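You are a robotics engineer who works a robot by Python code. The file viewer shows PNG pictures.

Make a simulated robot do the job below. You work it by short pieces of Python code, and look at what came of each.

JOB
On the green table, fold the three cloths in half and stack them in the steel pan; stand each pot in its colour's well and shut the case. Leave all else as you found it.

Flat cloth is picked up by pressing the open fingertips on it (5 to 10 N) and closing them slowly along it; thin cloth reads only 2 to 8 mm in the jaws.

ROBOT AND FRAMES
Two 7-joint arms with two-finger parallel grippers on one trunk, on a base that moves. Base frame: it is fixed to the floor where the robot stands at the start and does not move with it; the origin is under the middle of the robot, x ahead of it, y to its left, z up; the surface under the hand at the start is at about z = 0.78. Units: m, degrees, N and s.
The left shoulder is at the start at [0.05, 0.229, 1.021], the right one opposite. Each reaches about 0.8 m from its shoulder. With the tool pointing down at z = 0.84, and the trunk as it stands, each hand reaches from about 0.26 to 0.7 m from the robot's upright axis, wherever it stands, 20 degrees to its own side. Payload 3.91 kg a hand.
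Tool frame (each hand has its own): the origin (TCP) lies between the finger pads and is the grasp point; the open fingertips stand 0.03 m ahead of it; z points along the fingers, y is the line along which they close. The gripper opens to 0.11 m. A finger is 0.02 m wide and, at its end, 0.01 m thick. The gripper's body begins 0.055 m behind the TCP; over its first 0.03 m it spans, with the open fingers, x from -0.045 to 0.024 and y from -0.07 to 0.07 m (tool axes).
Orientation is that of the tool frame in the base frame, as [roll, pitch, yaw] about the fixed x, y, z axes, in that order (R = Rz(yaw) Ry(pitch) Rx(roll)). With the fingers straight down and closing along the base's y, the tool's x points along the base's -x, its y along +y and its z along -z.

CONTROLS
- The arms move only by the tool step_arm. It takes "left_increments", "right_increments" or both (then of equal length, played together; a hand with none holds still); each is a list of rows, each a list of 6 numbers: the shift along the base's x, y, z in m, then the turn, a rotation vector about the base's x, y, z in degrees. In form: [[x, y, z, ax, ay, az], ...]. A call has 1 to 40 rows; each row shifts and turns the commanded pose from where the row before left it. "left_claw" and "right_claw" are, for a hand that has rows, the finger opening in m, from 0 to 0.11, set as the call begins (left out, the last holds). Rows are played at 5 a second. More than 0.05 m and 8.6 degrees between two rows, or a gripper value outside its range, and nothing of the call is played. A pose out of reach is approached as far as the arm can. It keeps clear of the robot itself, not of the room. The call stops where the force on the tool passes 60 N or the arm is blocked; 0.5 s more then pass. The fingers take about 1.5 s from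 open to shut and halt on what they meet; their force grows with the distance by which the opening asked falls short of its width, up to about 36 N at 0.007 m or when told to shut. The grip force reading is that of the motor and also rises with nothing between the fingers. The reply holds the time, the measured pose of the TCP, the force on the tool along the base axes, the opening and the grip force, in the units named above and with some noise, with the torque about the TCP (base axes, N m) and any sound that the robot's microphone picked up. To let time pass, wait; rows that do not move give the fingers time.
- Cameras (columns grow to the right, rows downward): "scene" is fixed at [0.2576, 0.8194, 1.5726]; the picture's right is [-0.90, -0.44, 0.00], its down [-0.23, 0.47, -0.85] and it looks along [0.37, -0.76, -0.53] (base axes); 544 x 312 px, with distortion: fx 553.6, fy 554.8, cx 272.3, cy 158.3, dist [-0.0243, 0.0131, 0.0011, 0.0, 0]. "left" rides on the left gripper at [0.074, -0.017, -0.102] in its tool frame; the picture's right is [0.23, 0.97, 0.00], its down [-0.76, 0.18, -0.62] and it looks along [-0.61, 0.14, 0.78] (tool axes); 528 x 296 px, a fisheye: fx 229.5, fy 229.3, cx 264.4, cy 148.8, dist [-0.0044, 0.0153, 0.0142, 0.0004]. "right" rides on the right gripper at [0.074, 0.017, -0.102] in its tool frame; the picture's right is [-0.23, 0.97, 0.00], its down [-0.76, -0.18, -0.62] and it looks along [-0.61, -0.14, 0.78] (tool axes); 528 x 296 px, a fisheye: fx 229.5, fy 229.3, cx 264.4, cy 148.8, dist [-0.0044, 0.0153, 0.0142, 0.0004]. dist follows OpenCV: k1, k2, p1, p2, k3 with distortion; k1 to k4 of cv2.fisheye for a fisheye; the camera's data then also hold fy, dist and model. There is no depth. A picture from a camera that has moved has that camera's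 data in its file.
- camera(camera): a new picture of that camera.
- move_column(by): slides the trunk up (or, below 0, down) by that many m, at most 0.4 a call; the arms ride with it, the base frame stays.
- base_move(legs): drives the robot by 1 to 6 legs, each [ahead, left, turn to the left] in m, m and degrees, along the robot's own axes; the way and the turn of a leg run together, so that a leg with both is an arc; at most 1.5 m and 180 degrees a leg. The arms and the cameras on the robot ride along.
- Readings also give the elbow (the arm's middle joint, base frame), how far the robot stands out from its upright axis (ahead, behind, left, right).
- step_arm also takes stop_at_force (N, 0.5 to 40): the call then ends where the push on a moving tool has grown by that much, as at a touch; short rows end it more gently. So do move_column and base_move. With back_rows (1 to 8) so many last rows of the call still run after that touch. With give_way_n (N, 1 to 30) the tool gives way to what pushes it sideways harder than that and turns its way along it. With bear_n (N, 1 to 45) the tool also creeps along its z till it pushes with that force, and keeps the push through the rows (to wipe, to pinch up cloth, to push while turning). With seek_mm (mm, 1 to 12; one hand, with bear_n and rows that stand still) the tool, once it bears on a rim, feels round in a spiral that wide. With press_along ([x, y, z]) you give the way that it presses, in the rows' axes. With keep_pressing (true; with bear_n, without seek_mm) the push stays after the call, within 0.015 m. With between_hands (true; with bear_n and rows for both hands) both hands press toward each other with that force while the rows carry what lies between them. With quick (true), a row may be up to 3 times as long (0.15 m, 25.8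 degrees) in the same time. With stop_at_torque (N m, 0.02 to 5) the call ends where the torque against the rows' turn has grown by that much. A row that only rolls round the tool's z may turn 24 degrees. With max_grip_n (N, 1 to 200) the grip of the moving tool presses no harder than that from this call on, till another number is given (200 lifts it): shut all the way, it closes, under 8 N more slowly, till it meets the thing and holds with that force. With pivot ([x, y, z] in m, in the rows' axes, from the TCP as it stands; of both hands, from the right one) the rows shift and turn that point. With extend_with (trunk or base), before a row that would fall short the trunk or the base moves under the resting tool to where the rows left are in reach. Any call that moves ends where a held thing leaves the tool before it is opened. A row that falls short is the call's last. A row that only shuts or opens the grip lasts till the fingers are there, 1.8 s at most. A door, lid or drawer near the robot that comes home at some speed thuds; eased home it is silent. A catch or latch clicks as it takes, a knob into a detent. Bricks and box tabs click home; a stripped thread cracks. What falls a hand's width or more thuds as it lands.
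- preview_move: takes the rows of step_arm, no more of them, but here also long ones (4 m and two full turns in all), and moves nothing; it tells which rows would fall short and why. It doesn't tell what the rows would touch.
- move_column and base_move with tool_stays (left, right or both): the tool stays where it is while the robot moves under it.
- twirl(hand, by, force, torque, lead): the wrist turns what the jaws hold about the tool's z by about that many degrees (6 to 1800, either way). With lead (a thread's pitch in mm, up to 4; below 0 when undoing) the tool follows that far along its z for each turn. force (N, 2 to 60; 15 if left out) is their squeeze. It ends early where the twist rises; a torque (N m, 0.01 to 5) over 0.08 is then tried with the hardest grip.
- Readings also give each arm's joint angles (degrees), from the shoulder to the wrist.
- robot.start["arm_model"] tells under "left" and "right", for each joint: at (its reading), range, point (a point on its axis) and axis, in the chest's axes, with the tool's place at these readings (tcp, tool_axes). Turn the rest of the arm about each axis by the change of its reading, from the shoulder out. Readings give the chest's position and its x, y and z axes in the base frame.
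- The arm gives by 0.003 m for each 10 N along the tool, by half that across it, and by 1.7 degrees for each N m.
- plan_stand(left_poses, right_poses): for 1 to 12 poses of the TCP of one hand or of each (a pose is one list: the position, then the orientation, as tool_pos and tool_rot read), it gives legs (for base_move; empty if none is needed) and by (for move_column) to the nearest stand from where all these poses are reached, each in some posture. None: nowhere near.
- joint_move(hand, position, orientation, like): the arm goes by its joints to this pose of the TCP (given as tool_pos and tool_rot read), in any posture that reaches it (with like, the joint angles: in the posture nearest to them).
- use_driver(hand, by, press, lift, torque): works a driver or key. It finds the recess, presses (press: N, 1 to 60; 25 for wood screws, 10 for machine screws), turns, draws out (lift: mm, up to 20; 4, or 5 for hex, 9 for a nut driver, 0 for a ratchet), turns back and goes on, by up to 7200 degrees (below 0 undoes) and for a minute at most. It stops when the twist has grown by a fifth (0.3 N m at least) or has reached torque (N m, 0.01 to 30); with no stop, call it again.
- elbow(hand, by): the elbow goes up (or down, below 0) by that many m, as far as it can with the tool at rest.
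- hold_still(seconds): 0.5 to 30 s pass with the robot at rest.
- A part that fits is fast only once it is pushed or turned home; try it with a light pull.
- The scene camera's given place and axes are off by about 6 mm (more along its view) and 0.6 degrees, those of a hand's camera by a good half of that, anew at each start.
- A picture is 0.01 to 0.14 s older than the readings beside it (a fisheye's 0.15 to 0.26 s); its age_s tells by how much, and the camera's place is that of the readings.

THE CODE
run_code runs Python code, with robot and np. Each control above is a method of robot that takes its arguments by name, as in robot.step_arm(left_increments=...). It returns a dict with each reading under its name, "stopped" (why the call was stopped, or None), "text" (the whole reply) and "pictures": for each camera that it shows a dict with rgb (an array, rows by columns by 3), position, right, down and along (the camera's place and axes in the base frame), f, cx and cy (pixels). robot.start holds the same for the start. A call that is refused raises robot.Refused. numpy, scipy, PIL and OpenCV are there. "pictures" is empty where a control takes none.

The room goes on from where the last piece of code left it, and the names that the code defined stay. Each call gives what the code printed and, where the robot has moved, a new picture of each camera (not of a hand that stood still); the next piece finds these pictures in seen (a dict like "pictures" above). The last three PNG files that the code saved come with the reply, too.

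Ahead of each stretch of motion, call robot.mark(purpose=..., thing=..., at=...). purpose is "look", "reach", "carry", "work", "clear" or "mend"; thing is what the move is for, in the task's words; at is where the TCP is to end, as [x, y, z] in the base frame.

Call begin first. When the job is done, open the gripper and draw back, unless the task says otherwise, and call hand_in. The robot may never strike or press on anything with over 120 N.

Request:
begin()

```text
The code runs in /workdir/runs/start0.
time: 0.0
left_tool_pos: [0.4484, 0.1755, 1.0166]
left_tool_rot: [179.8, 0.3, 179.8]
left_ft_force: [0.0, 0.0, 0.0]
left_wrist_torque: [0.0, 0.0, 0.0]
left_gripper_width: 0.1099
left_grip_force: 0.1
left_joint angles: [124.4, 38.7, -102.8, 94.9, -63.2, 97.0, -125.3]
left_elbow: [0.2621, 0.4081, 1.1608]
right_tool_pos: [0.4007, -0.2405, 1.0247]
right_tool_rot: [-179.8, 0.0, -179.9]
right_ft_force: [0.0, 0.0, 0.0]
right_wrist_torque: [0.0, 0.0, 0.0]
right_gripper_width: 0.1099
right_grip_force: 0.0
right_joint angles: [137.5, 50.7, -113.9, 105.6, -58.9, 96.7, -129.7]
right_elbow: [0.1981, -0.4568, 1.1699]
trunk travel left (down, up): [-0.241, 0.262]
robot x, y, heading: [0.0031, -0.0033, 0.0]
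stands out: [0.5, 0.3, 0.47, 0.53]
chest position: [0.0003, -0.0, 1.0208]
chest axes: [[1.0, 0.0, 0.0], [0.0, 1.0, 0.0], [0.0, 0.0, 1.0]]
at 0 s; pictures: scene, right, left
```

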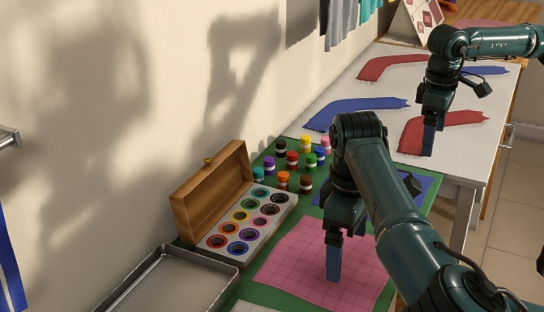

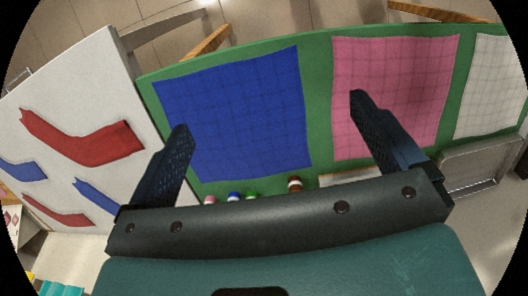

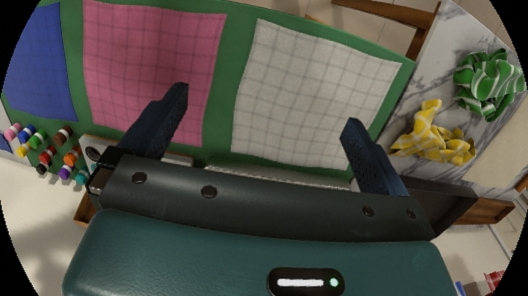

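```python
import cv2, json
from PIL import Image
print(robot.start.keys())
P=robot.start['pictures']
for k,v in P.items():
    print(k,{a:(b if a!='rgb' else b.shape) for a,b in v.items()})
print(robot.start['arm_model'])
def save(p,name,s=3,crop=None):
    im=p['rgb'] if isinstance(p,dict) else p
    if crop: im=im[crop[1]:crop[3],crop[0]:crop[2]]
    im=cv2.resize(np.ascontiguousarray(im),None,fx=s,fy=s,interpolation=cv2.INTER_CUBIC)
    Image.fromarray(im).save(name)
save(P['scene'],'s.png',3)
save(P['left'],'l.png',3)
save(P['right'],'r.png',3)
```

```text
dict_keys(['stopped', 'text', 'time', 'left_tool_pos', 'left_tool_rot', 'left_ft_force', 'left_wrist_torque', 'left_gripper_width', 'left_grip_force', 'left_joint angles', 'left_elbow', 'right_tool_pos', 'right_tool_rot', 'right_ft_force', 'right_wrist_torque', 'right_gripper_width', 'right_grip_force', 'right_joint angles', 'right_elbow', 'trunk travel left (down, up)', 'robot x, y, heading', 'stands out', 'chest position', 'chest axes', 'pictures', 'arm_model'])
scene {'position': array([0.2576, 0.8194, 1.5726]), 'right': array([-0.8992, -0.4376,  0.    ]), 'down': array([-0.2302,  0.473 , -0.8504]), 'along': array([ 0.3721, -0.7647, -0.5261]), 'f': 553.6, 'cx': 272.3, 'cy': 158.3, 'fy': 554.8, 'dist': array([-0.0243,  0.0131,  0.0011,  0.    ,  0.    ]), 'model': 'radial', 'age_s': 0.091, 'rgb': (312, 544, 3)}
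right {'position': array([ 0.3269, -0.2228,  1.1261]), 'right': array([ 0.2252,  0.9743, -0.0028]), 'down': array([ 0.7611, -0.1742,  0.6248]), 'along': array([ 0.6083, -0.1429, -0.7808]), 'f': 229.5, 'cx': 264.4, 'cy': 148.8, 'fy': 229.3, 'dist': array([-0.0044,  0.0153,  0.0142,  0.0004]), 'model': 'fisheye', 'age_s': 0.182, 'rgb': (296, 528, 3)}
left {'position': array([0.3743, 0.1584, 1.1182]), 'right': array([-0.2247,  0.9744,  0.0014]), 'down': array([0.7575, 0.1738, 0.6294]), 'along': array([ 0.6131,  0.1425, -0.7771]), 'f': 229.5, 'cx': 264.4, 'cy': 148.8, 'fy': 229.3, 'dist': array([-0.0044,  0.0153,  0.0142,  0.0004]), 'model': 'fisheye', 'age_s': 0.184, 'rgb': (296, 528, 3)}
{'left': {'at': [124.36, 38.68, -102.79, 94.94, -63.21, 96.98, -125.31], 'range': [[-66.0, 170.0], [-23.0, 147.0], [-147.0, 147.0], [2.0, 144.0], [-164.0, 164.0], [-115.0, 115.0], [-172.0, 172.0]], 'point': [[0.05, 0.1646, 0.0], [0.05, 0.229, 0.0], [0.1099, 0.2871, 0.041], [0.2623, 0.4075, 0.1398], [0.331, 0.3407, 0.1607], [0.4473, 0.175, 0.1857], [0.4476, 0.1751, 0.1307]], 'axis': [[0.0, -1.0, 0.0], [-0.5644, 0.0, 0.8255], [-0.6444, -0.625, -0.4406], [0.4363, 0.1728, -0.8831], [-0.5702, 0.8123, -0.1228], [0.818, 0.5751, 0.0063], [-0.0058, -0.0026, 1.0]], 'slides': [False, False, False, False, False, False, False], 'tcp': [0.4484, 0.1755, -0.0043], 'tool_axes': [[-1.0, 0.0036, -0.0058], [0.0035, 1.0, 0.0026], [0.0058, 0.0026, -1.0]]}, 'right': {'at': [137.46, 50.73, -113.89, 105.56, -58.85, 96.69, -129.73], 'range': [[-66.0, 170.0], [-23.0, 147.0], [-147.0, 147.0], [2.0, 144.0], [-164.0, 164.0], [-115.0, 115.0], [-172.0, 172.0]], 'point': [[0.05, -0.1646, 0.0], [0.05, -0.229, 0.0], [0.0898, -0.301, 0.0434], [0.1982, -0.4574, 0.1495], [0.2714, -0.3958, 0.1707], [0.4007, -0.2397, 0.1939], [0.4007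, -0.2399, 0.1389]], 'axis': [[0.0, -1.0, 0.0], [0.7368, 0.0, -0.6761], [0.4279, -0.7742, 0.4663], [-0.4617, 0.2563, 0.8492], [0.6337, 0.7652, 0.1136], [-0.77, 0.638, -0.0022], [-0.0002, -0.0036, -1.0]], 'slides': [False, False, False, False, False, False, False], 'tcp': [0.4007, -0.2404, 0.0039], 'tool_axes': [[-1.0, -0.0015, 0.0002], [-0.0015, 1.0, -0.0036], [-0.0002, -0.0036, -1.0]]}}
at 0 s; pictures: s.png, l.png, r.png
```

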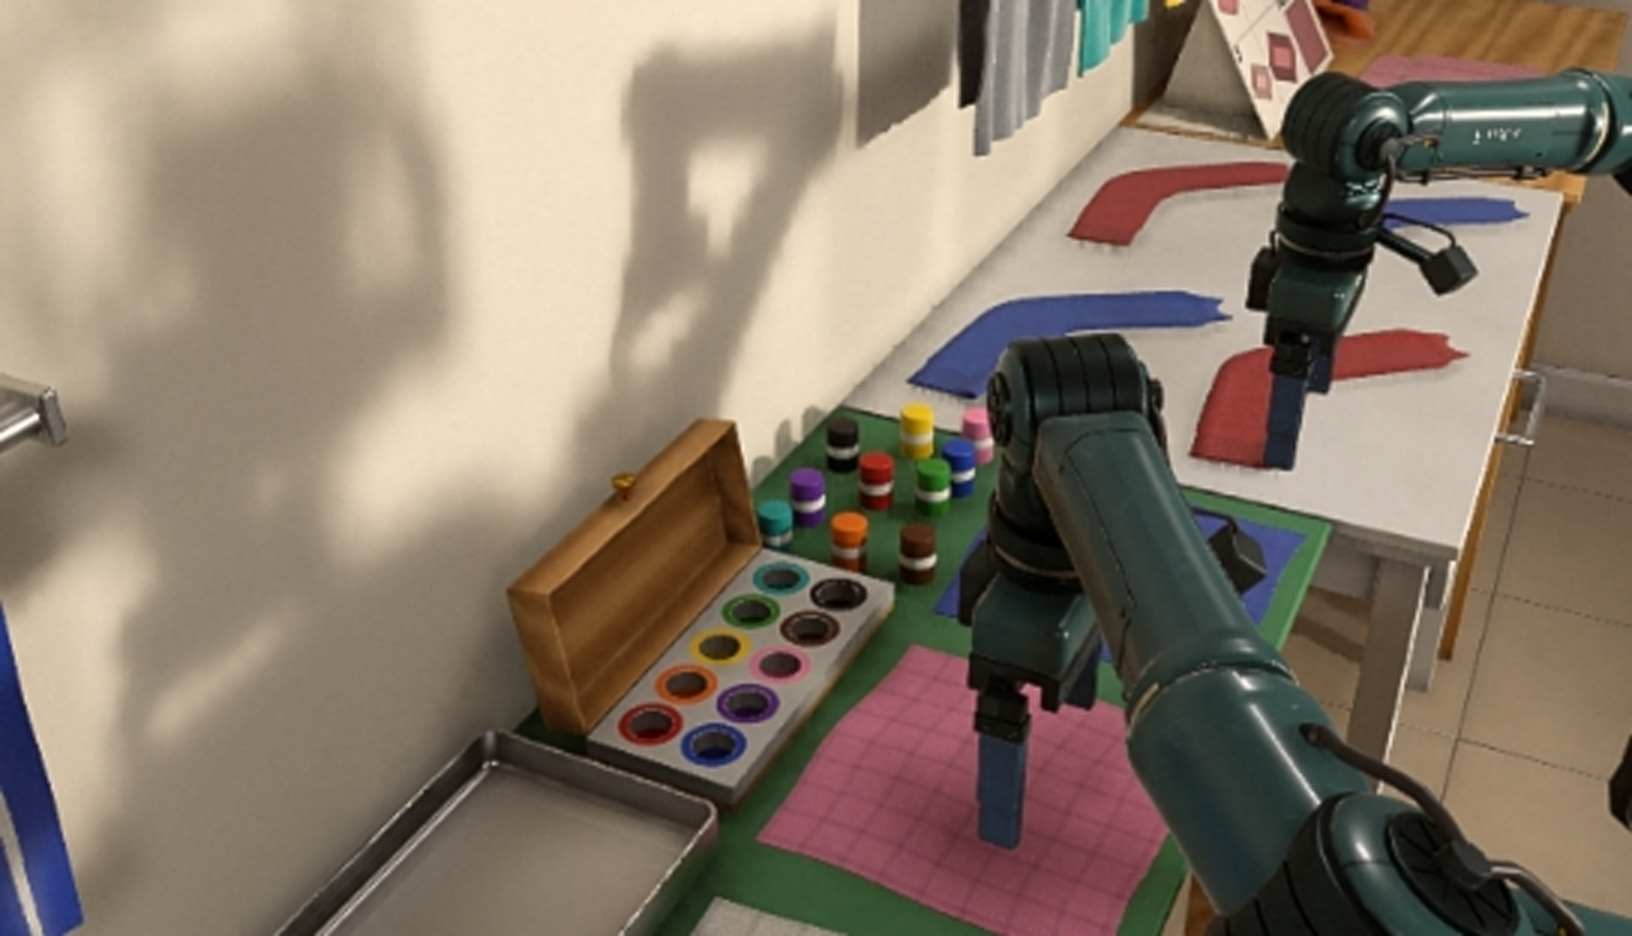

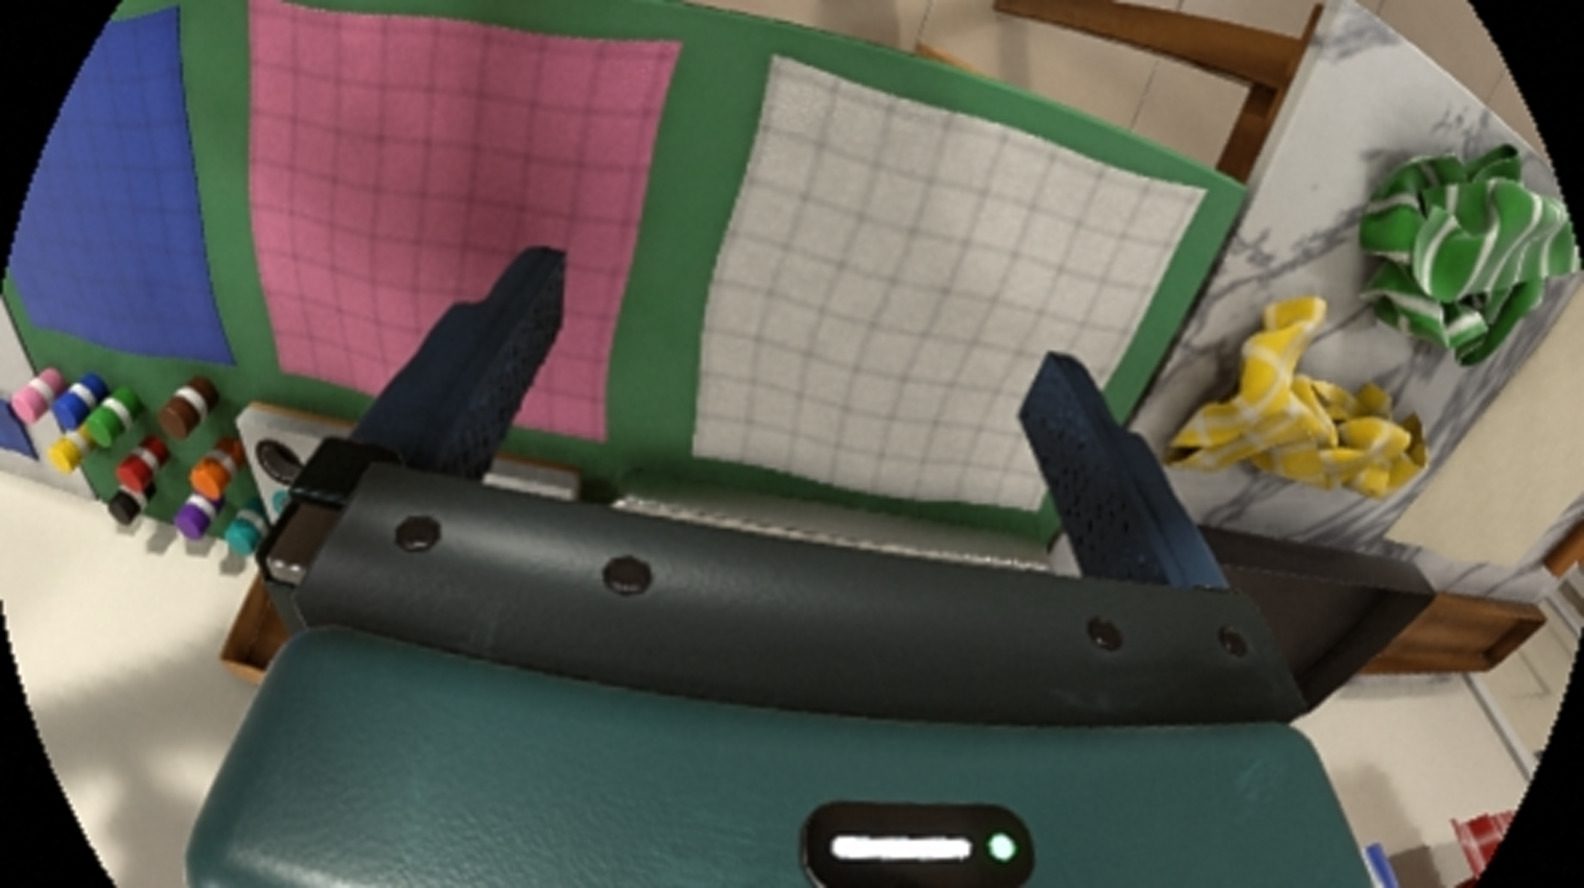

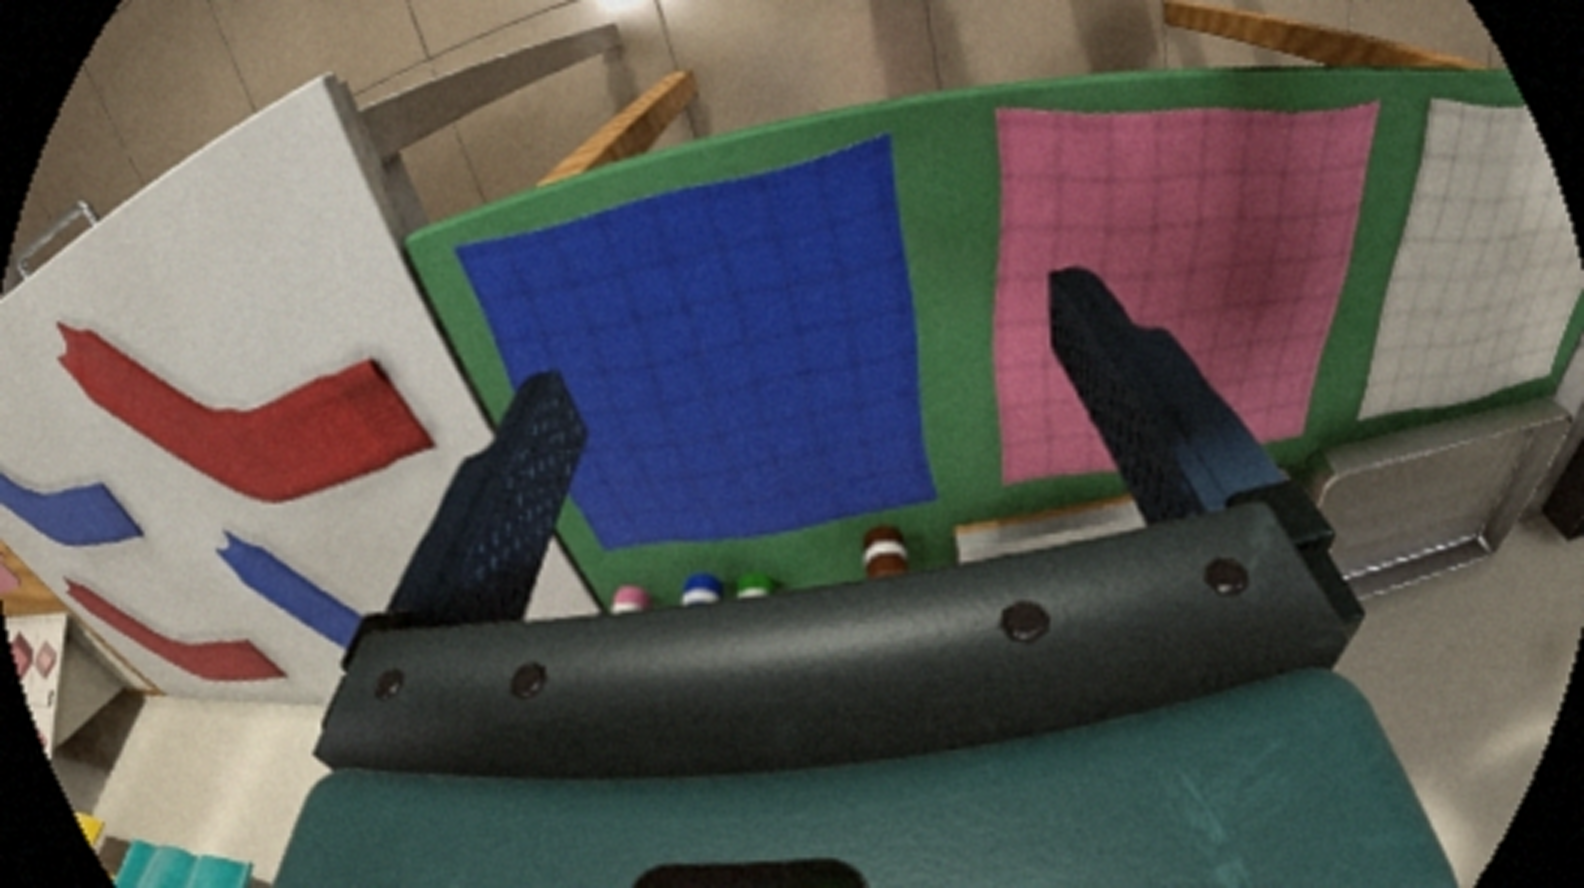

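```python
from scipy.spatial.transform import Rotation as Rot
def camR(p): return np.array([p['right'],p['down'],p['along']])
def proj(p,X):
    X=np.atleast_2d(np.array(X,float)); c=(X-p['position'])@camR(p).T
    d=p['dist']
    if p['model']=='fisheye':
        r=np.hypot(c[:,0],c[:,1])+1e-12; th=np.arctan2(r,c[:,2])
        td=th*(1+d[0]*th**2+d[1]*th**4+d[2]*th**6+d[3]*th**8)
        x=c[:,0]/r*td; y=c[:,1]/r*td
    else:
        a=c[:,0]/c[:,2]; b=c[:,1]/c[:,2]; r2=a*a+b*b
        k=1+d[0]*r2+d[1]*r2**2+d[4]*r2**3
        x=a*k+2*d[2]*a*b+d[3]*(r2+2*a*a); y=b*k+d[2]*(r2+2*b*b)+2*d[3]*a*b
    return np.stack([p['f']*x+p['cx'],p['fy']*y+p['cy']],1)
def ray(p,uv):
    uv=np.atleast_2d(np.array(uv,float))
    x=(uv[:,0]-p['cx'])/p['f']; y=(uv[:,1]-p['cy'])/p['fy']; d=p['dist']
    if p['model']=='fisheye':
        td=np.hypot(x,y)+1e-12; th=td.copy()
        for i in range(30):
            f=th*(1+d[0]*th**2+d[1]*th**4+d[2]*th**6+d[3]*th**8)-td
            df=1+3*d[0]*th**2+5*d[1]*th**4+7*d[2]*th**6+9*d[3]*th**8
            th-=f/df
        c=np.stack([np.sin(th)*x/td,np.sin(th)*y/td,np.cos(th)],1)
    else:
        K=np.array([[p['f'],0,p['cx']],[0,p['fy'],p['cy']],[0,0,1]])
        u=cv2.undistortPoints(uv.reshape(-1,1,2),K,np.array(d)).reshape(-1,2)
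        c=np.c_[u,np.ones(len(u))]; c/=np.linalg.norm(c,axis=1)[:,None]
    return c@camR(p)
def bp(p,uv,z):
    r=ray(p,uv); t=(z-p['position'][2])/r[:,2]
    return p['position']+r*t[:,None]
def tri(obs):
    A=np.zeros((3,3)); b=np.zeros(3)
    for p,uv in obs:
        r=ray(p,uv)[0]; M=np.eye(3)-np.outer(r,r); A+=M; b+=M@p['position']
    X=np.linalg.solve(A,b)
    return X,[np.round(proj(p,X)[0]-uv,1) for p,uv in obs]
def ortho(p,z,xr=(0.2,0.95),yr=(-0.6,0.6),res=0.001,grid=0.05,name=None):
    xs=np.arange(xr[1],xr[0],-res); ys=np.arange(yr[1],yr[0],-res)
    Y,X=np.meshgrid(ys,xs)
    W=np.c_[X.ravel(),Y.ravel(),np.full(X.size,z)]
    uv=proj(p,W)
    c=(W-p['position'])@p['along']; uv[c<0]=-10
    im=cv2.remap(np.ascontiguousarray(p['rgb']),uv[:,0].reshape(X.shape).astype(np.float32),uv[:,1].reshape(X.shape).astype(np.float32),cv2.INTER_CUBIC)
    if grid:
        ov=im.copy()
        for gx in np.arange(np.ceil(xr[0]/grid)*grid,xr[1],grid):
            r=int(round((xr[1]-gx)/res)); cv2.line(ov,(0,r),(im.shape[1],r),(255,255,255),1); cv2.putText(im,'%.2f'%gx,(2,r-2),0,0.4,(255,255,0),1);cv2.putText(ov,'%.2f'%gx,(2,r-2),0,0.4,(255,255,0),1)
        for gy in np.arange(np.ceil(yr[0]/grid)*grid,yr[1],grid):
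            c_=int(round((yr[1]-gy)/res)); cv2.line(ov,(c_,0),(c_,im.shape[0]),(255,255,255),1); cv2.putText(im,'%.2f'%gy,(c_+2,12),0,0.4,(255,255,0),1);cv2.putText(ov,'%.2f'%gy,(c_+2,12),0,0.4,(255,255,0),1)
        im=cv2.addWeighted(im,0.7,ov,0.3,0)
    if name: Image.fromarray(im).save(name)
    return im
P0=P
def u3(x,y): return ((x+.5)/3-.5,(y+.5)/3-.5)
# pink corners
print(tri([(P['left'],u3(682,43)),(P['right'],u3(1380,101))]))
print(tri([(P['left'],u3(606,441)),(P['right'],u3(1304,435)),(P['scene'],u3(757,838))]))
print(tri([(P['left'],u3(280,371)),(P['right'],u3(1003,484)),(P['scene'],u3(912,645))]))
print(tri([(P['left'],u3(235,365)),(P['right'],u3(937,498)),(P['scene'],u3(934,611))]))
print(tri([(P['left'],u3(693,454)),(P['right'],u3(1359,419)),(P['scene'],u3(717,898))]))
print(tri([(P['left'],u3(773,55)),(P['right'],u3(1432,99))]))
print(tri([(P['left'],u3(180,6)),(P['right'],u3(890,134))]))
for k in P: ortho(P[k],0.78,name='o_'+k+'.png')
```

```text
(array([0.41690257, 0.11394847, 0.7774903 ]), [array([-0.3,  0.8]), array([ 0.1, -0.7])])
(array([0.66066028, 0.09864358, 0.78214658]), [array([-1.5, -0.5]), array([ 0.8, -3.3]), array([-3. , -2.3])])
(array([ 0.6536752 , -0.15000225,  0.7777182 ]), [array([-0.5, -1.1]), array([ 0.6, -3.4]), array([-2.5, -2.8])])
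(array([ 0.65553742, -0.19665292,  0.77797001]), [array([-1.3, -1.3]), array([ 0.9, -3.3]), array([-2.9, -2.3])])
(array([0.65912714, 0.15628083, 0.78062364]), [array([-1. , -0.7]), array([ 0.7, -2.8]), array([-2.9, -2.6])])
(array([0.41488279, 0.15740427, 0.77986533]), [array([-0.4,  1.2]), array([ 0.1, -1. ])])
(array([ 0.41181039, -0.19335264,  0.77142336]), [array([-0.1,  1. ]), array([-0.1, -1.1])])
at 0 s; pictures: o_scene.png, o_right.png, o_left.png
```

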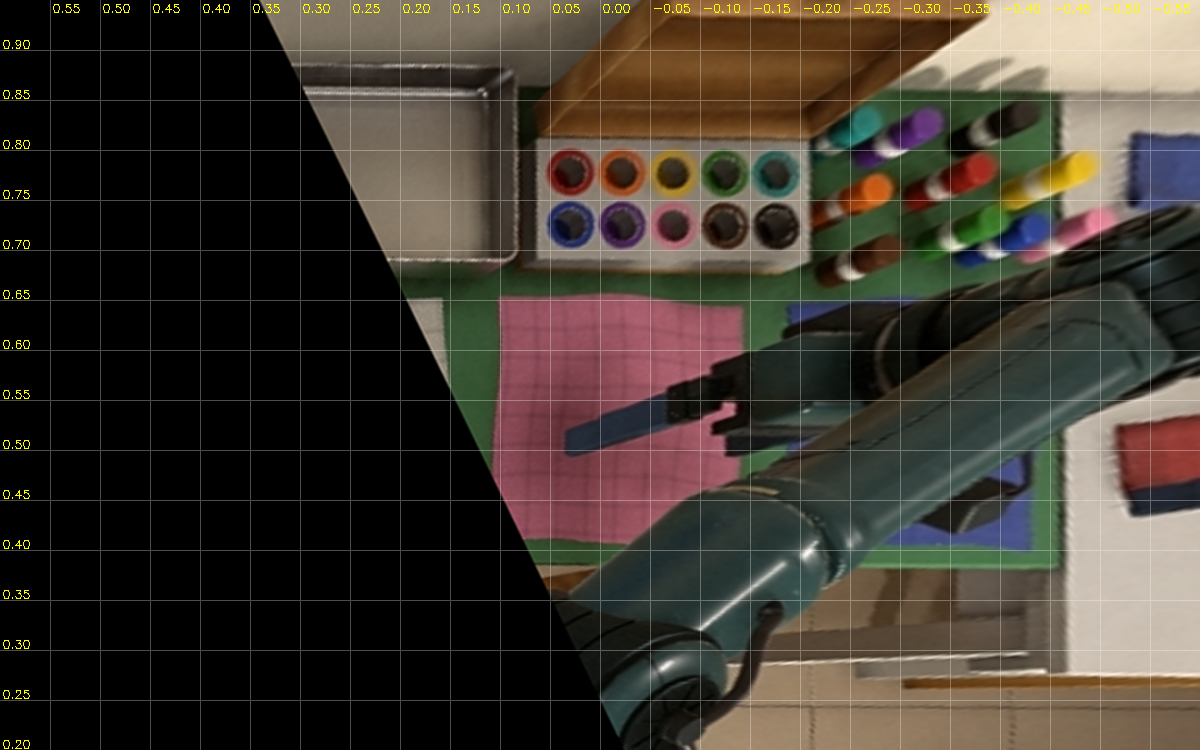

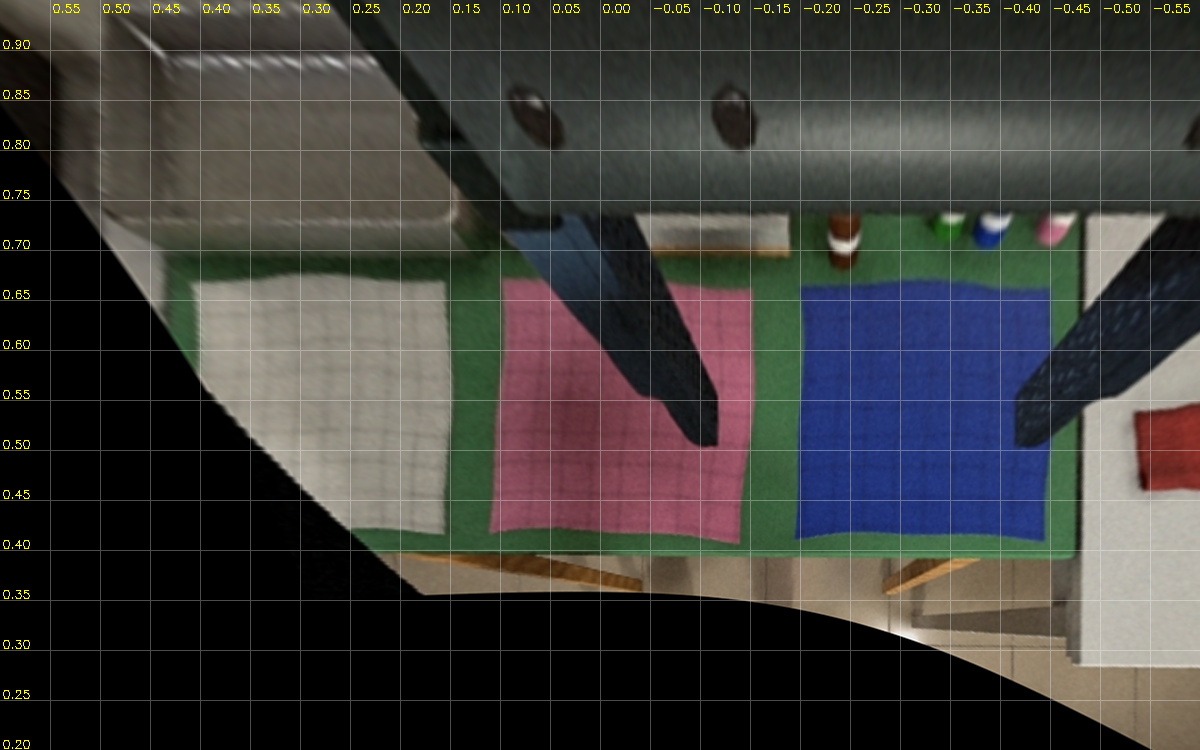

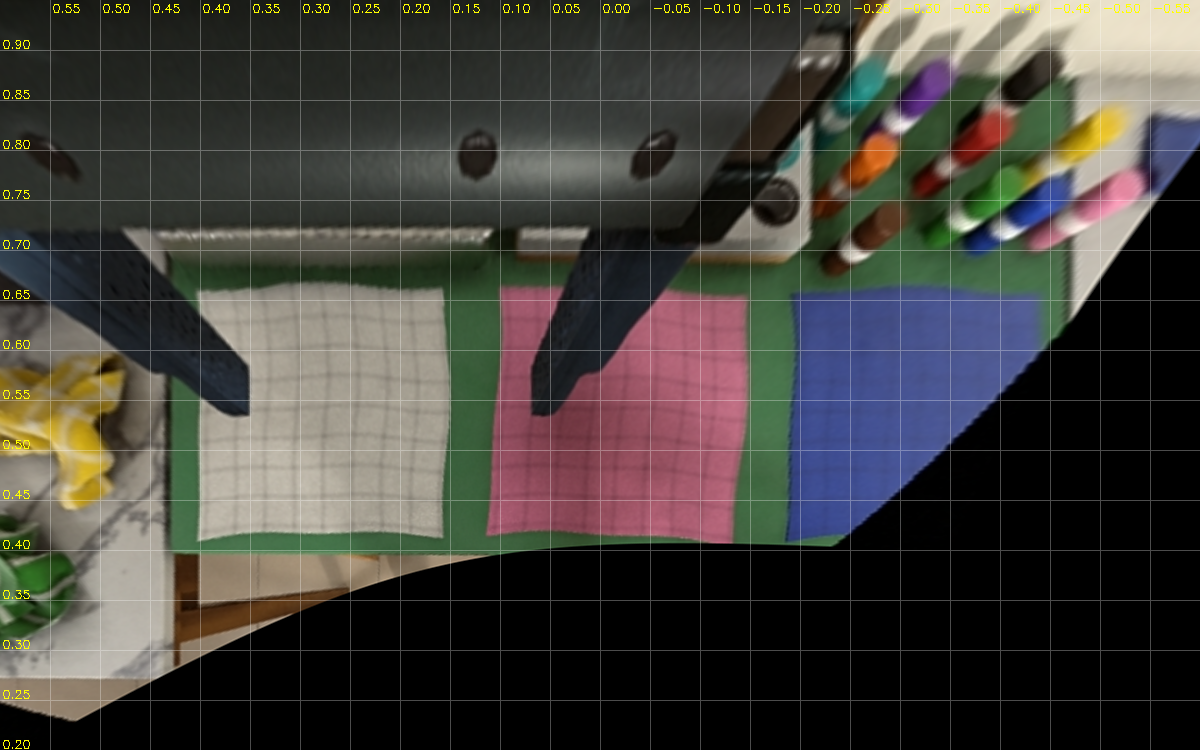

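```python
def avgcam(name,n=6):
    ims=[];p=None
    for i in range(n):
        p=robot.camera(camera=name)['pictures'][name]; ims.append(p['rgb'].astype(np.float32))
    q=dict(p); q['rgb']=np.clip(np.mean(ims,0)+.5,0,255).astype(np.uint8); return q
def zoom(p,crop,s,name,step=10,gamma=1.0,pts=None):
    im=p['rgb'][crop[1]:crop[3],crop[0]:crop[2]]
    im=(255*(im/255.)**gamma).astype(np.uint8)
    im=cv2.resize(np.ascontiguousarray(im),None,fx=s,fy=s,interpolation=cv2.INTER_CUBIC)
    for u in range((crop[0]//step+1)*step,crop[2],step):
        x=int((u-crop[0]+.5)*s); cv2.line(im,(x,0),(x,8),(255,255,0),1); cv2.putText(im,str(u),(x-12,20),0,0.4,(255,255,0),1)
    for v in range((crop[1]//step+1)*step,crop[3],step):
        y=int((v-crop[1]+.5)*s); cv2.line(im,(0,y),(8,y),(255,255,0),1); cv2.putText(im,str(v),(10,y+4),0,0.4,(255,255,0),1)
    if pts is not None:
        for u,v in pts:
            cv2.drawMarker(im,(int((u-crop[0]+.5)*s),int((v-crop[1]+.5)*s)),(0,255,255),cv2.MARKER_CROSS,9,1)
    Image.fromarray(im).save(name)
S0=avgcam('scene'); L0=avgcam('left'); R0=avgcam('right')
zoom(S0,(80,120,350,312),6,'a.png',gamma=0.8)
zoom(R0,(400,110,528,220),10,'b.png',gamma=0.7)
zoom(L0,(0,100,220,230),7,'c.png',gamma=0.8)
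print(robot.plan_stand(left_poses=[[0.82,0.375,0.95,180,0,-90]],right_poses=[[0.82,0.165,0.95,180,0,90]]))
```

```text
{'stopped': None, 'text': 'legs: None\nby: None', 'legs': None, 'by': None, 'pictures': {}}
at 0 s; pictures: scene, a.png, b.png, c.png
```

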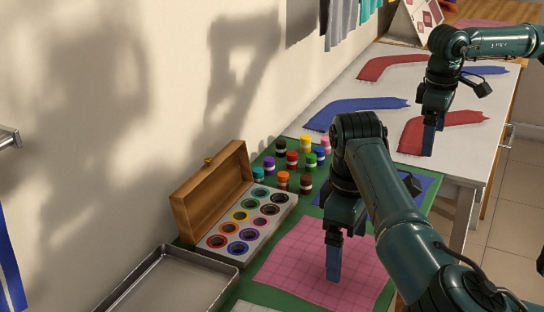

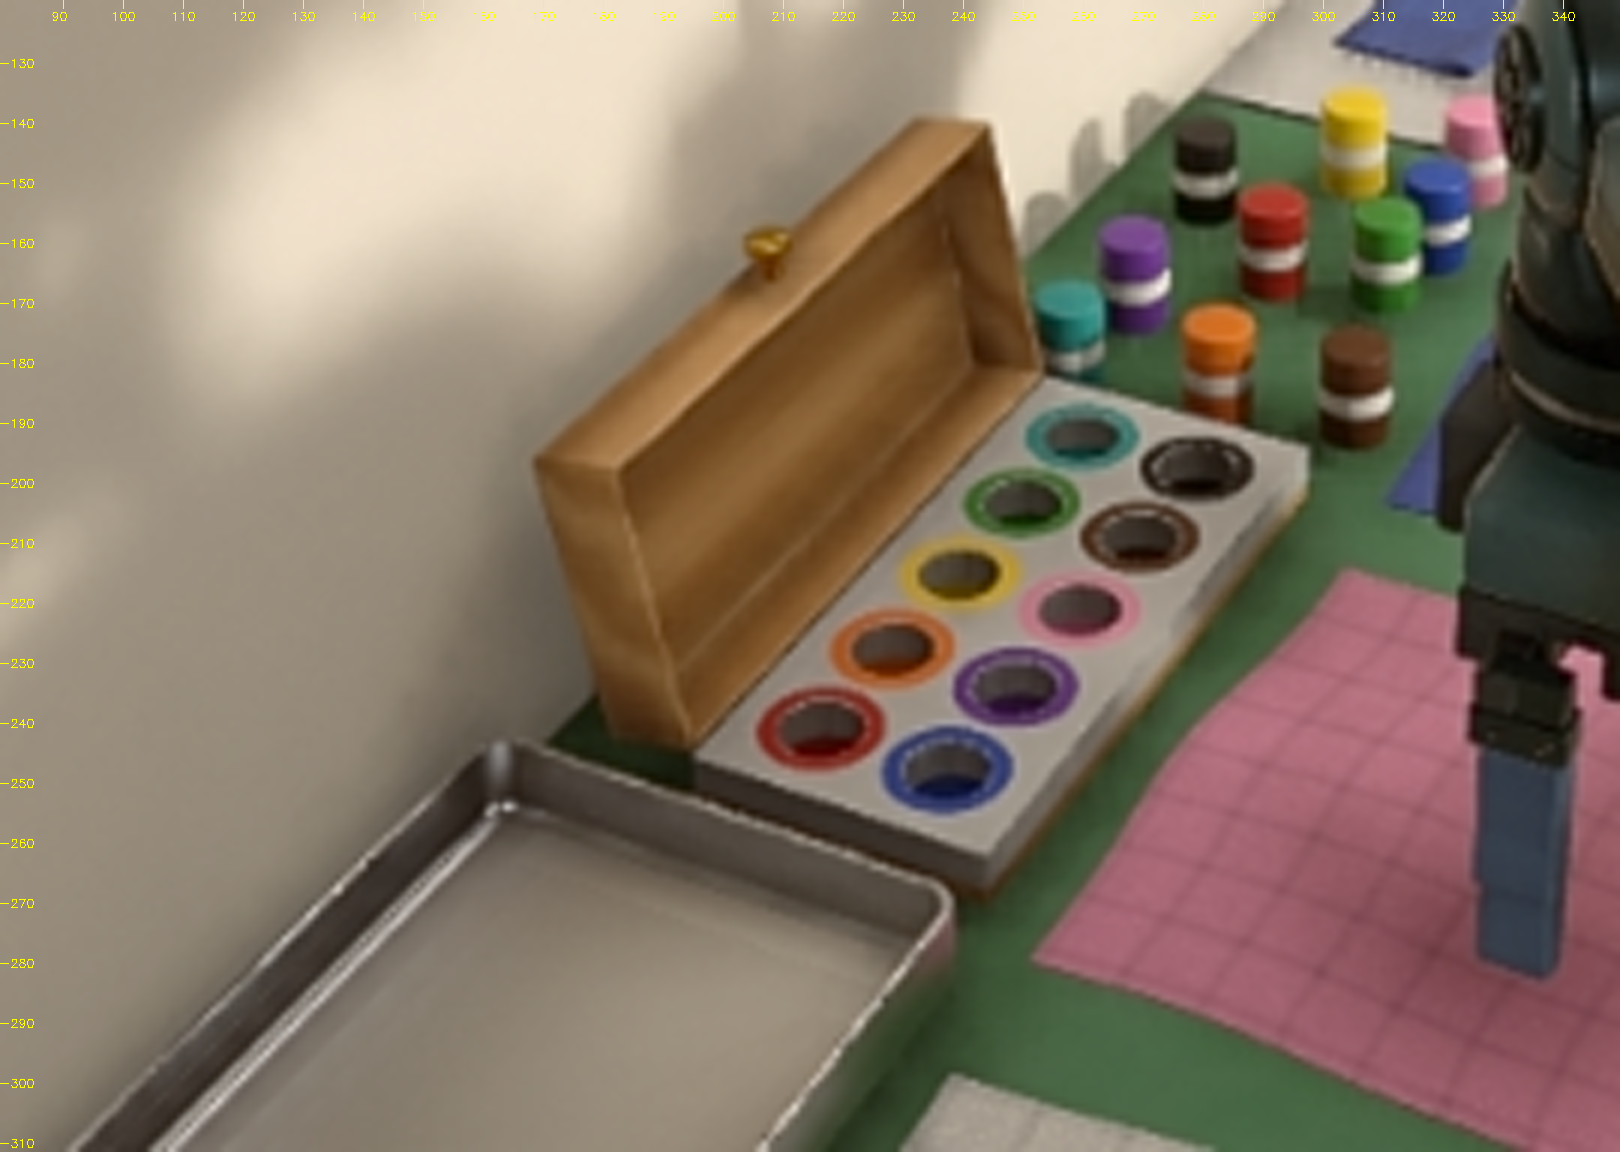

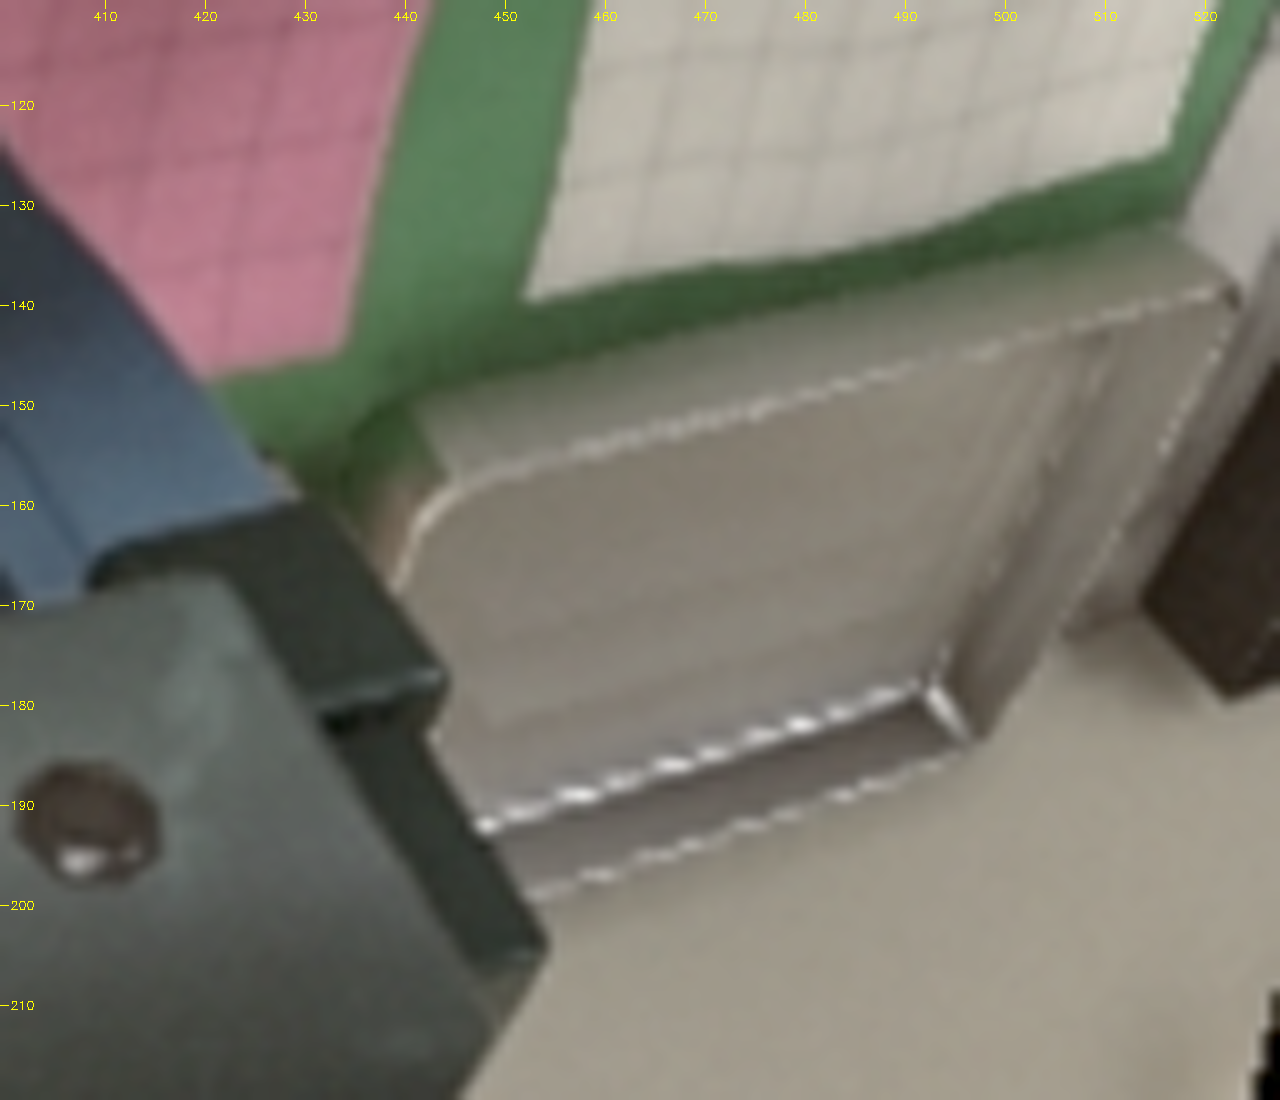

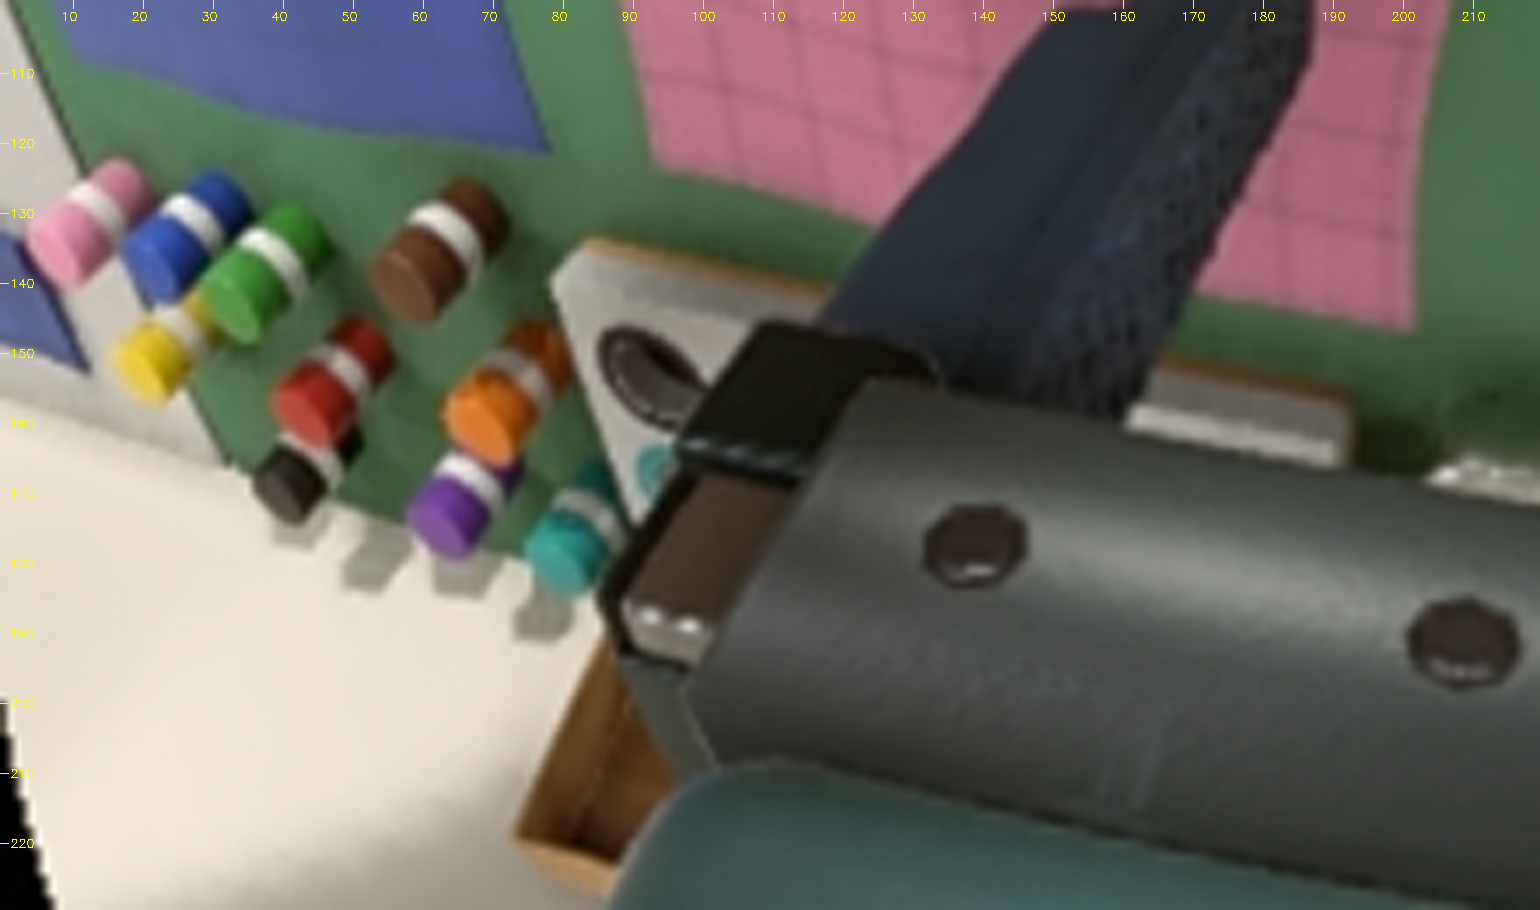

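```python
from scipy.optimize import least_squares
np.set_printoptions(precision=4,suppress=True,linewidth=160)
def zp(crop,s): return lambda x,y:((x+.5)/s-.5+crop[0],(y+.5)/s-.5+crop[1])
a=zp((80,120),6); b=zp((400,110),10); c=zp((0,100),7)
obs={
'pinkNL':{'L':u3(682,43),'R':u3(1380,101)},
'pinkFL':{'L':c(1417,331),'R':b(344,352),'S':a(1030,960)},
'pinkFR':{'L':c(654,168),'R':u3(1003,484),'S':a(1346,566)},
'blueFL':{'L':c(552,155),'R':u3(937,498),'S':a(1386,505)},
'whiteFR':{'L':u3(693,454),'R':b(522,303),'S':a(950,1073)},
'whiteNR':{'L':u3(773,55),'R':u3(1432,99)},
'whiteFL':{'L':u3(1037,511),'R':b(1166,152)},
'blueNL':{'L':u3(180,6),'R':u3(890,134)},
'blueFR':{'L':c(70,58),'R':u3(604,550)},
'tblFR':{'L':c(226,465),'S':a(1202,93)},
'caseNRb':{'L':c(586,237),'R':u3(954,526),'S':a(1308,492)},
'caseNRt':{'L':c(549,284),'S':a(1310,448)},
'caseNLb':{'L':c(1355,397),'S':a(986,905)},
'caseNLt':{'L':c(1340,449),'S':a(986,853)},
'lidR':{'L':c(515,836),'S':a(990,122)},
'wblack':{'L':c(655,379),'S':a(1197,469)},
'brown':{'L':c(403,289),'S':a(1356,345)},
'orange':{'L':c(477,428),'S':a(1219,323)},
'teal':{'L':c(559,562),'S':a(1069,299)},
'purple':{'L':c(439,529),'S':a(1134,234)},
'red':{'L':c(301,418),'S':a(1273,202)},
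'black':{'L':c(279,497),'S':a(1205,133)},
'green':{'L':c(228,314),'S':a(1388,215)},
'blue':{'L':c(151,269),'S':a(1438,177)},
'yellow':{'L':c(141,376),'S':a(1354,105)},
'pink':{'L':c(52,259),'S':a(1476,113)},
}
flat=['pinkNL','pinkFL','pinkFR','blueFL','whiteFR','whiteNR','whiteFL','blueNL','blueFR','tblFR','caseNRb','caseNLb']
def adj(p,d):
    q=dict(p); Rm=Rot.from_rotvec(d[3:]).as_matrix()
    q['position']=p['position']+d[:3]
    for k in('right','down','along'): q[k]=Rm@p[k]
    return q
C={'S':S0,'L':L0,'R':R0}
names=list(obs)
X0=np.array([tri([(C[k],uv) for k,uv in obs[n].items()])[0] for n in names])
def res(x):
    cams={k:adj(C[k],x[6*i:6*i+6]) for i,k in enumerate('SLR')}
    X=x[18:].reshape(-1,3); r=[]
    for n,Xi in zip(names,X):
        for k,uv in obs[n].items(): r+=list((proj(cams[k],Xi)[0]-uv)/0.4)
        if n in flat: r.append((Xi[2]-0.781)/0.002)
    r+=list(x[0:3]/0.005)+list(x[3:6]/0.007)
    for i in(6,12): r+=list(x[i:i+3]/0.003)+list(x[i+3:i+6]/0.005)
    return np.array(r)
sol=least_squares(res,np.r_[np.zeros(18),X0.ravel()],loss='soft_l1')
print(sol.x[:18].reshape(3,6),sol.cost)
F=dict(zip(names,sol.x[18:].reshape(-1,3)))
for n in names: print(n,F[n])
dS=sol.x[:6]; Sc=adj(S0,dS); Lc=adj(L0,sol.x[6:12]); Rc=adj(R0,sol.x[12:18])
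for z in (0.785,0.80,0.81,0.82):
    print(z,'scene far rim',bp(Sc,[a(300,918),a(100,1120)],z)[:,0],'R far rim',bp(Rc,[b(600,876),b(900,782)],z)[:,0],'S near',bp(Sc,[a(880,1005),a(790,1115)],z)[:,0],'R near',bp(Rc,[b(600,442),b(1100,322)],z)[:,0],'S right',bp(Sc,[a(600,770),a(900,870)],z)[:,1],'R left',bp(Rc,[b(1170,440),b(1060,635)],z)[:,1], 'R right',bp(Rc,[b(405,555)],z)[:,1])
print('floor lines',bp(Sc,[a(480,825),a(200,1115)],0.784),bp(Rc,[b(580,795),b(800,722),b(925,683)],0.784))
```

```text
[[ 0.0032  0.0038  0.0003 -0.0064 -0.0041  0.0012]
 [-0.0001 -0.0072  0.0019  0.0031  0.0007  0.0017]
 [-0.0009  0.002  -0.0028 -0.0028  0.002   0.0012]] 12.677872799544765
pinkNL [0.4149 0.1083 0.7808]
pinkFL [0.6642 0.0961 0.7809]
pinkFR [ 0.6543 -0.1518  0.7816]
blueFL [ 0.6578 -0.1979  0.78  ]
whiteFR [0.6634 0.1525 0.7796]
whiteNR [0.4128 0.1516 0.782 ]
whiteFL [0.6595 0.3989 0.7815]
blueNL [ 0.4096 -0.1931  0.7783]
blueFR [ 0.6553 -0.4452  0.7817]
tblFR [ 0.8705 -0.4762  0.7807]
caseNRb [ 0.6869 -0.1889  0.7823]
caseNRt [ 0.6855 -0.1855  0.808 ]
caseNLb [0.6904 0.0795 0.7818]
caseNLt [0.6885 0.0808 0.8067]
lidR [ 0.8297 -0.1887  0.9194]
wblack [ 0.722  -0.1568  0.8037]
brown [ 0.6908 -0.2438  0.8201]
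orange [ 0.749  -0.2347  0.8198]
teal [ 0.8141 -0.2243  0.8189]
purple [ 0.8119 -0.2819  0.8207]
red [ 0.7689 -0.3337  0.8207]
black [ 0.8224 -0.3768  0.8206]
green [ 0.7152 -0.3367  0.8271]
blue [ 0.7123 -0.3882  0.819 ]
yellow [ 0.7705 -0.4287  0.8217]
pink [ 0.7164 -0.4462  0.8224]
0.785 scene far rim [0.8955 0.8942] R far rim [0.9224 0.9259] S near [0.6967 0.698 ] R near [0.7122 0.7163] S right [0.0822 0.0805] R left [0.4784 0.4807] R right [0.1354]
0.8 scene far rim [0.8835 0.8821] R far rim [0.896  0.8993] S near [0.6884 0.6896] R near [0.6951 0.699 ] S right [0.0963 0.0947] R left [0.4474 0.4496] R right [0.1197]
0.81 scene far rim [0.8754 0.8741] R far rim [0.8783 0.8816] S near [0.6828 0.6841] R near [0.6837 0.6874] S right [0.1057 0.1041] R left [0.4268 0.4289] R right [0.1091]
0.82 scene far rim [0.8673 0.866 ] R far rim [0.8607 0.8638] S near [0.6773 0.6785] R near [0.6723 0.6759] S right [0.1151 0.1135] R left [0.4061 0.4081] R right [0.0986]
floor lines [[0.869  0.1246 0.784 ]
 [0.8677 0.2771 0.784 ]] [[0.872  0.2561 0.784 ]
 [0.8696 0.3523 0.784 ]
 [0.8706 0.4135 0.784 ]]
at 0 s; pictures: none, as the robot has not moved
```

```python
print('R: green right leg foot',bp(Rc,[u3(690,72),u3(695,100)],0),'left leg',bp(Rc,[u3(1167,3),u3(1167,25)],0),'white leg',bp(Rc,[u3(615,25),u3(620,50)],0))
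print('L: green left leg foot',bp(Lc,[u3(918,48)],0),'marble leg',bp(Lc,[u3(995,8)],0))
AM=robot.start['arm_model']
def fk(hand,q):
    m=AM[hand]; T=np.eye(4); pts=[]
    for i in range(7):
        ax=np.array(m['axis'][i]);ax=ax/np.linalg.norm(ax); pt=np.array(m['point'][i])
        pts.append(T[:3,:3]@pt+T[:3,3])
        Rm=Rot.from_rotvec(ax*np.radians(q[i]-m['at'][i])).as_matrix()
        Ti=np.eye(4);Ti[:3,:3]=Rm;Ti[:3,3]=pt-Rm@pt; T=T@Ti
    return T[:3,:3]@np.array(m['tcp'])+T[:3,3], T[:3,:3]@np.array(m['tool_axes']).T, np.array(pts)
for h in AM:
    m=AM[h];p=np.array(m['point']);print(h,np.linalg.norm(p[3]-p[1]),np.linalg.norm(p[5]-p[3]), max(np.linalg.norm(fk(h,m['at'][:3]+[e]+m['at'][4:])[2][5]-p[1]) for e in range(2,40)))
def Rtool(yaw,tilt=0,roll=0):
    # yaw: heading of the tool's x (camera side); tilt: fingers lean toward +x; roll: fingers lean toward +y
    R0_=Rot.from_euler('xyz',[180,0,yaw],degrees=True)
    return Rot.from_euler('x',roll,degrees=True)*Rot.from_euler('y',-tilt,degrees=True)*R0_
def eul(Rr): return [float(v) for v in Rr.as_euler('xyz',degrees=True)]
print(Rtool(90,30).as_matrix())
for tilt in (0,30,45):
  for x in (0.75,0.83):
    r=robot.plan_stand(left_poses=[[x,0.37,0.95]+eul(Rtool(90,tilt))],right_poses=[[x,0.16,0.95]+eul(Rtool(-90,tilt))]); print(tilt,x,r['legs'],r['by'])
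r=robot.plan_stand(right_poses=[[0.82,-0.377,0.82]+eul(Rtool(180,20))]); print(r['legs'],r['by'])
r=robot.plan_stand(right_poses=[[0.82,-0.377,0.82]+eul(Rtool(180,0))]); print(r['legs'],r['by'])
r=robot.plan_stand(right_poses=[[0.9,-0.2,0.82]+eul(Rtool(180,0))]); print(r['legs'],r['by'])
r=robot.plan_stand(right_poses=[[1.0,-0.2,0.82]+eul(Rtool(180,0))]); print(r['legs'],r['by'])
```

```text
R: green right leg foot [[ 0.4246 -0.4187  0.    ]
 [ 0.4719 -0.4236  0.    ]] left leg [[0.4288 0.3712 0.    ]
 [0.4663 0.3688 0.    ]] white leg [[ 0.3144 -0.5119  0.    ]
 [ 0.3565 -0.5164  0.    ]]
L: green left leg foot [[0.4334 0.3682 0.    ]] marble leg [[0.3321 0.4666 0.    ]]
left 0.31060840297712483 0.30064607098713264 0.611248939849385
right 0.3106123790192528 0.3006175310922502 0.6112243469456171
[[ 0.     0.866  0.5  ]
 [ 1.    -0.     0.   ]
 [ 0.     0.5   -0.866]]
0 0.75 [[0.225, 0.075, 0.0]] 0.1
0 0.83 None None
30 0.75 [[0.225, 0.075, 0.0], [0.0, 0.0, 15.0]] 0.0
30 0.83 [[0.225, 0.075, 0.0], [0.0, 0.0, 15.0]] 0.1
45 0.75 [[0.15, 0.15, 0.0]] 0.0
45 0.83 [[0.225, 0.075, 0.0], [0.0, 0.0, 15.0]] 0.0
[[0.225, -0.075, 0.0]] 0.0
[[0.225, -0.15, 0.0], [0.0, 0.0, 15.0]] 0.0
[[0.15, -0.075, 0.0], [0.0, 0.0, 60.0]] 0.0
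None None
at 0 s; pictures: scene
```

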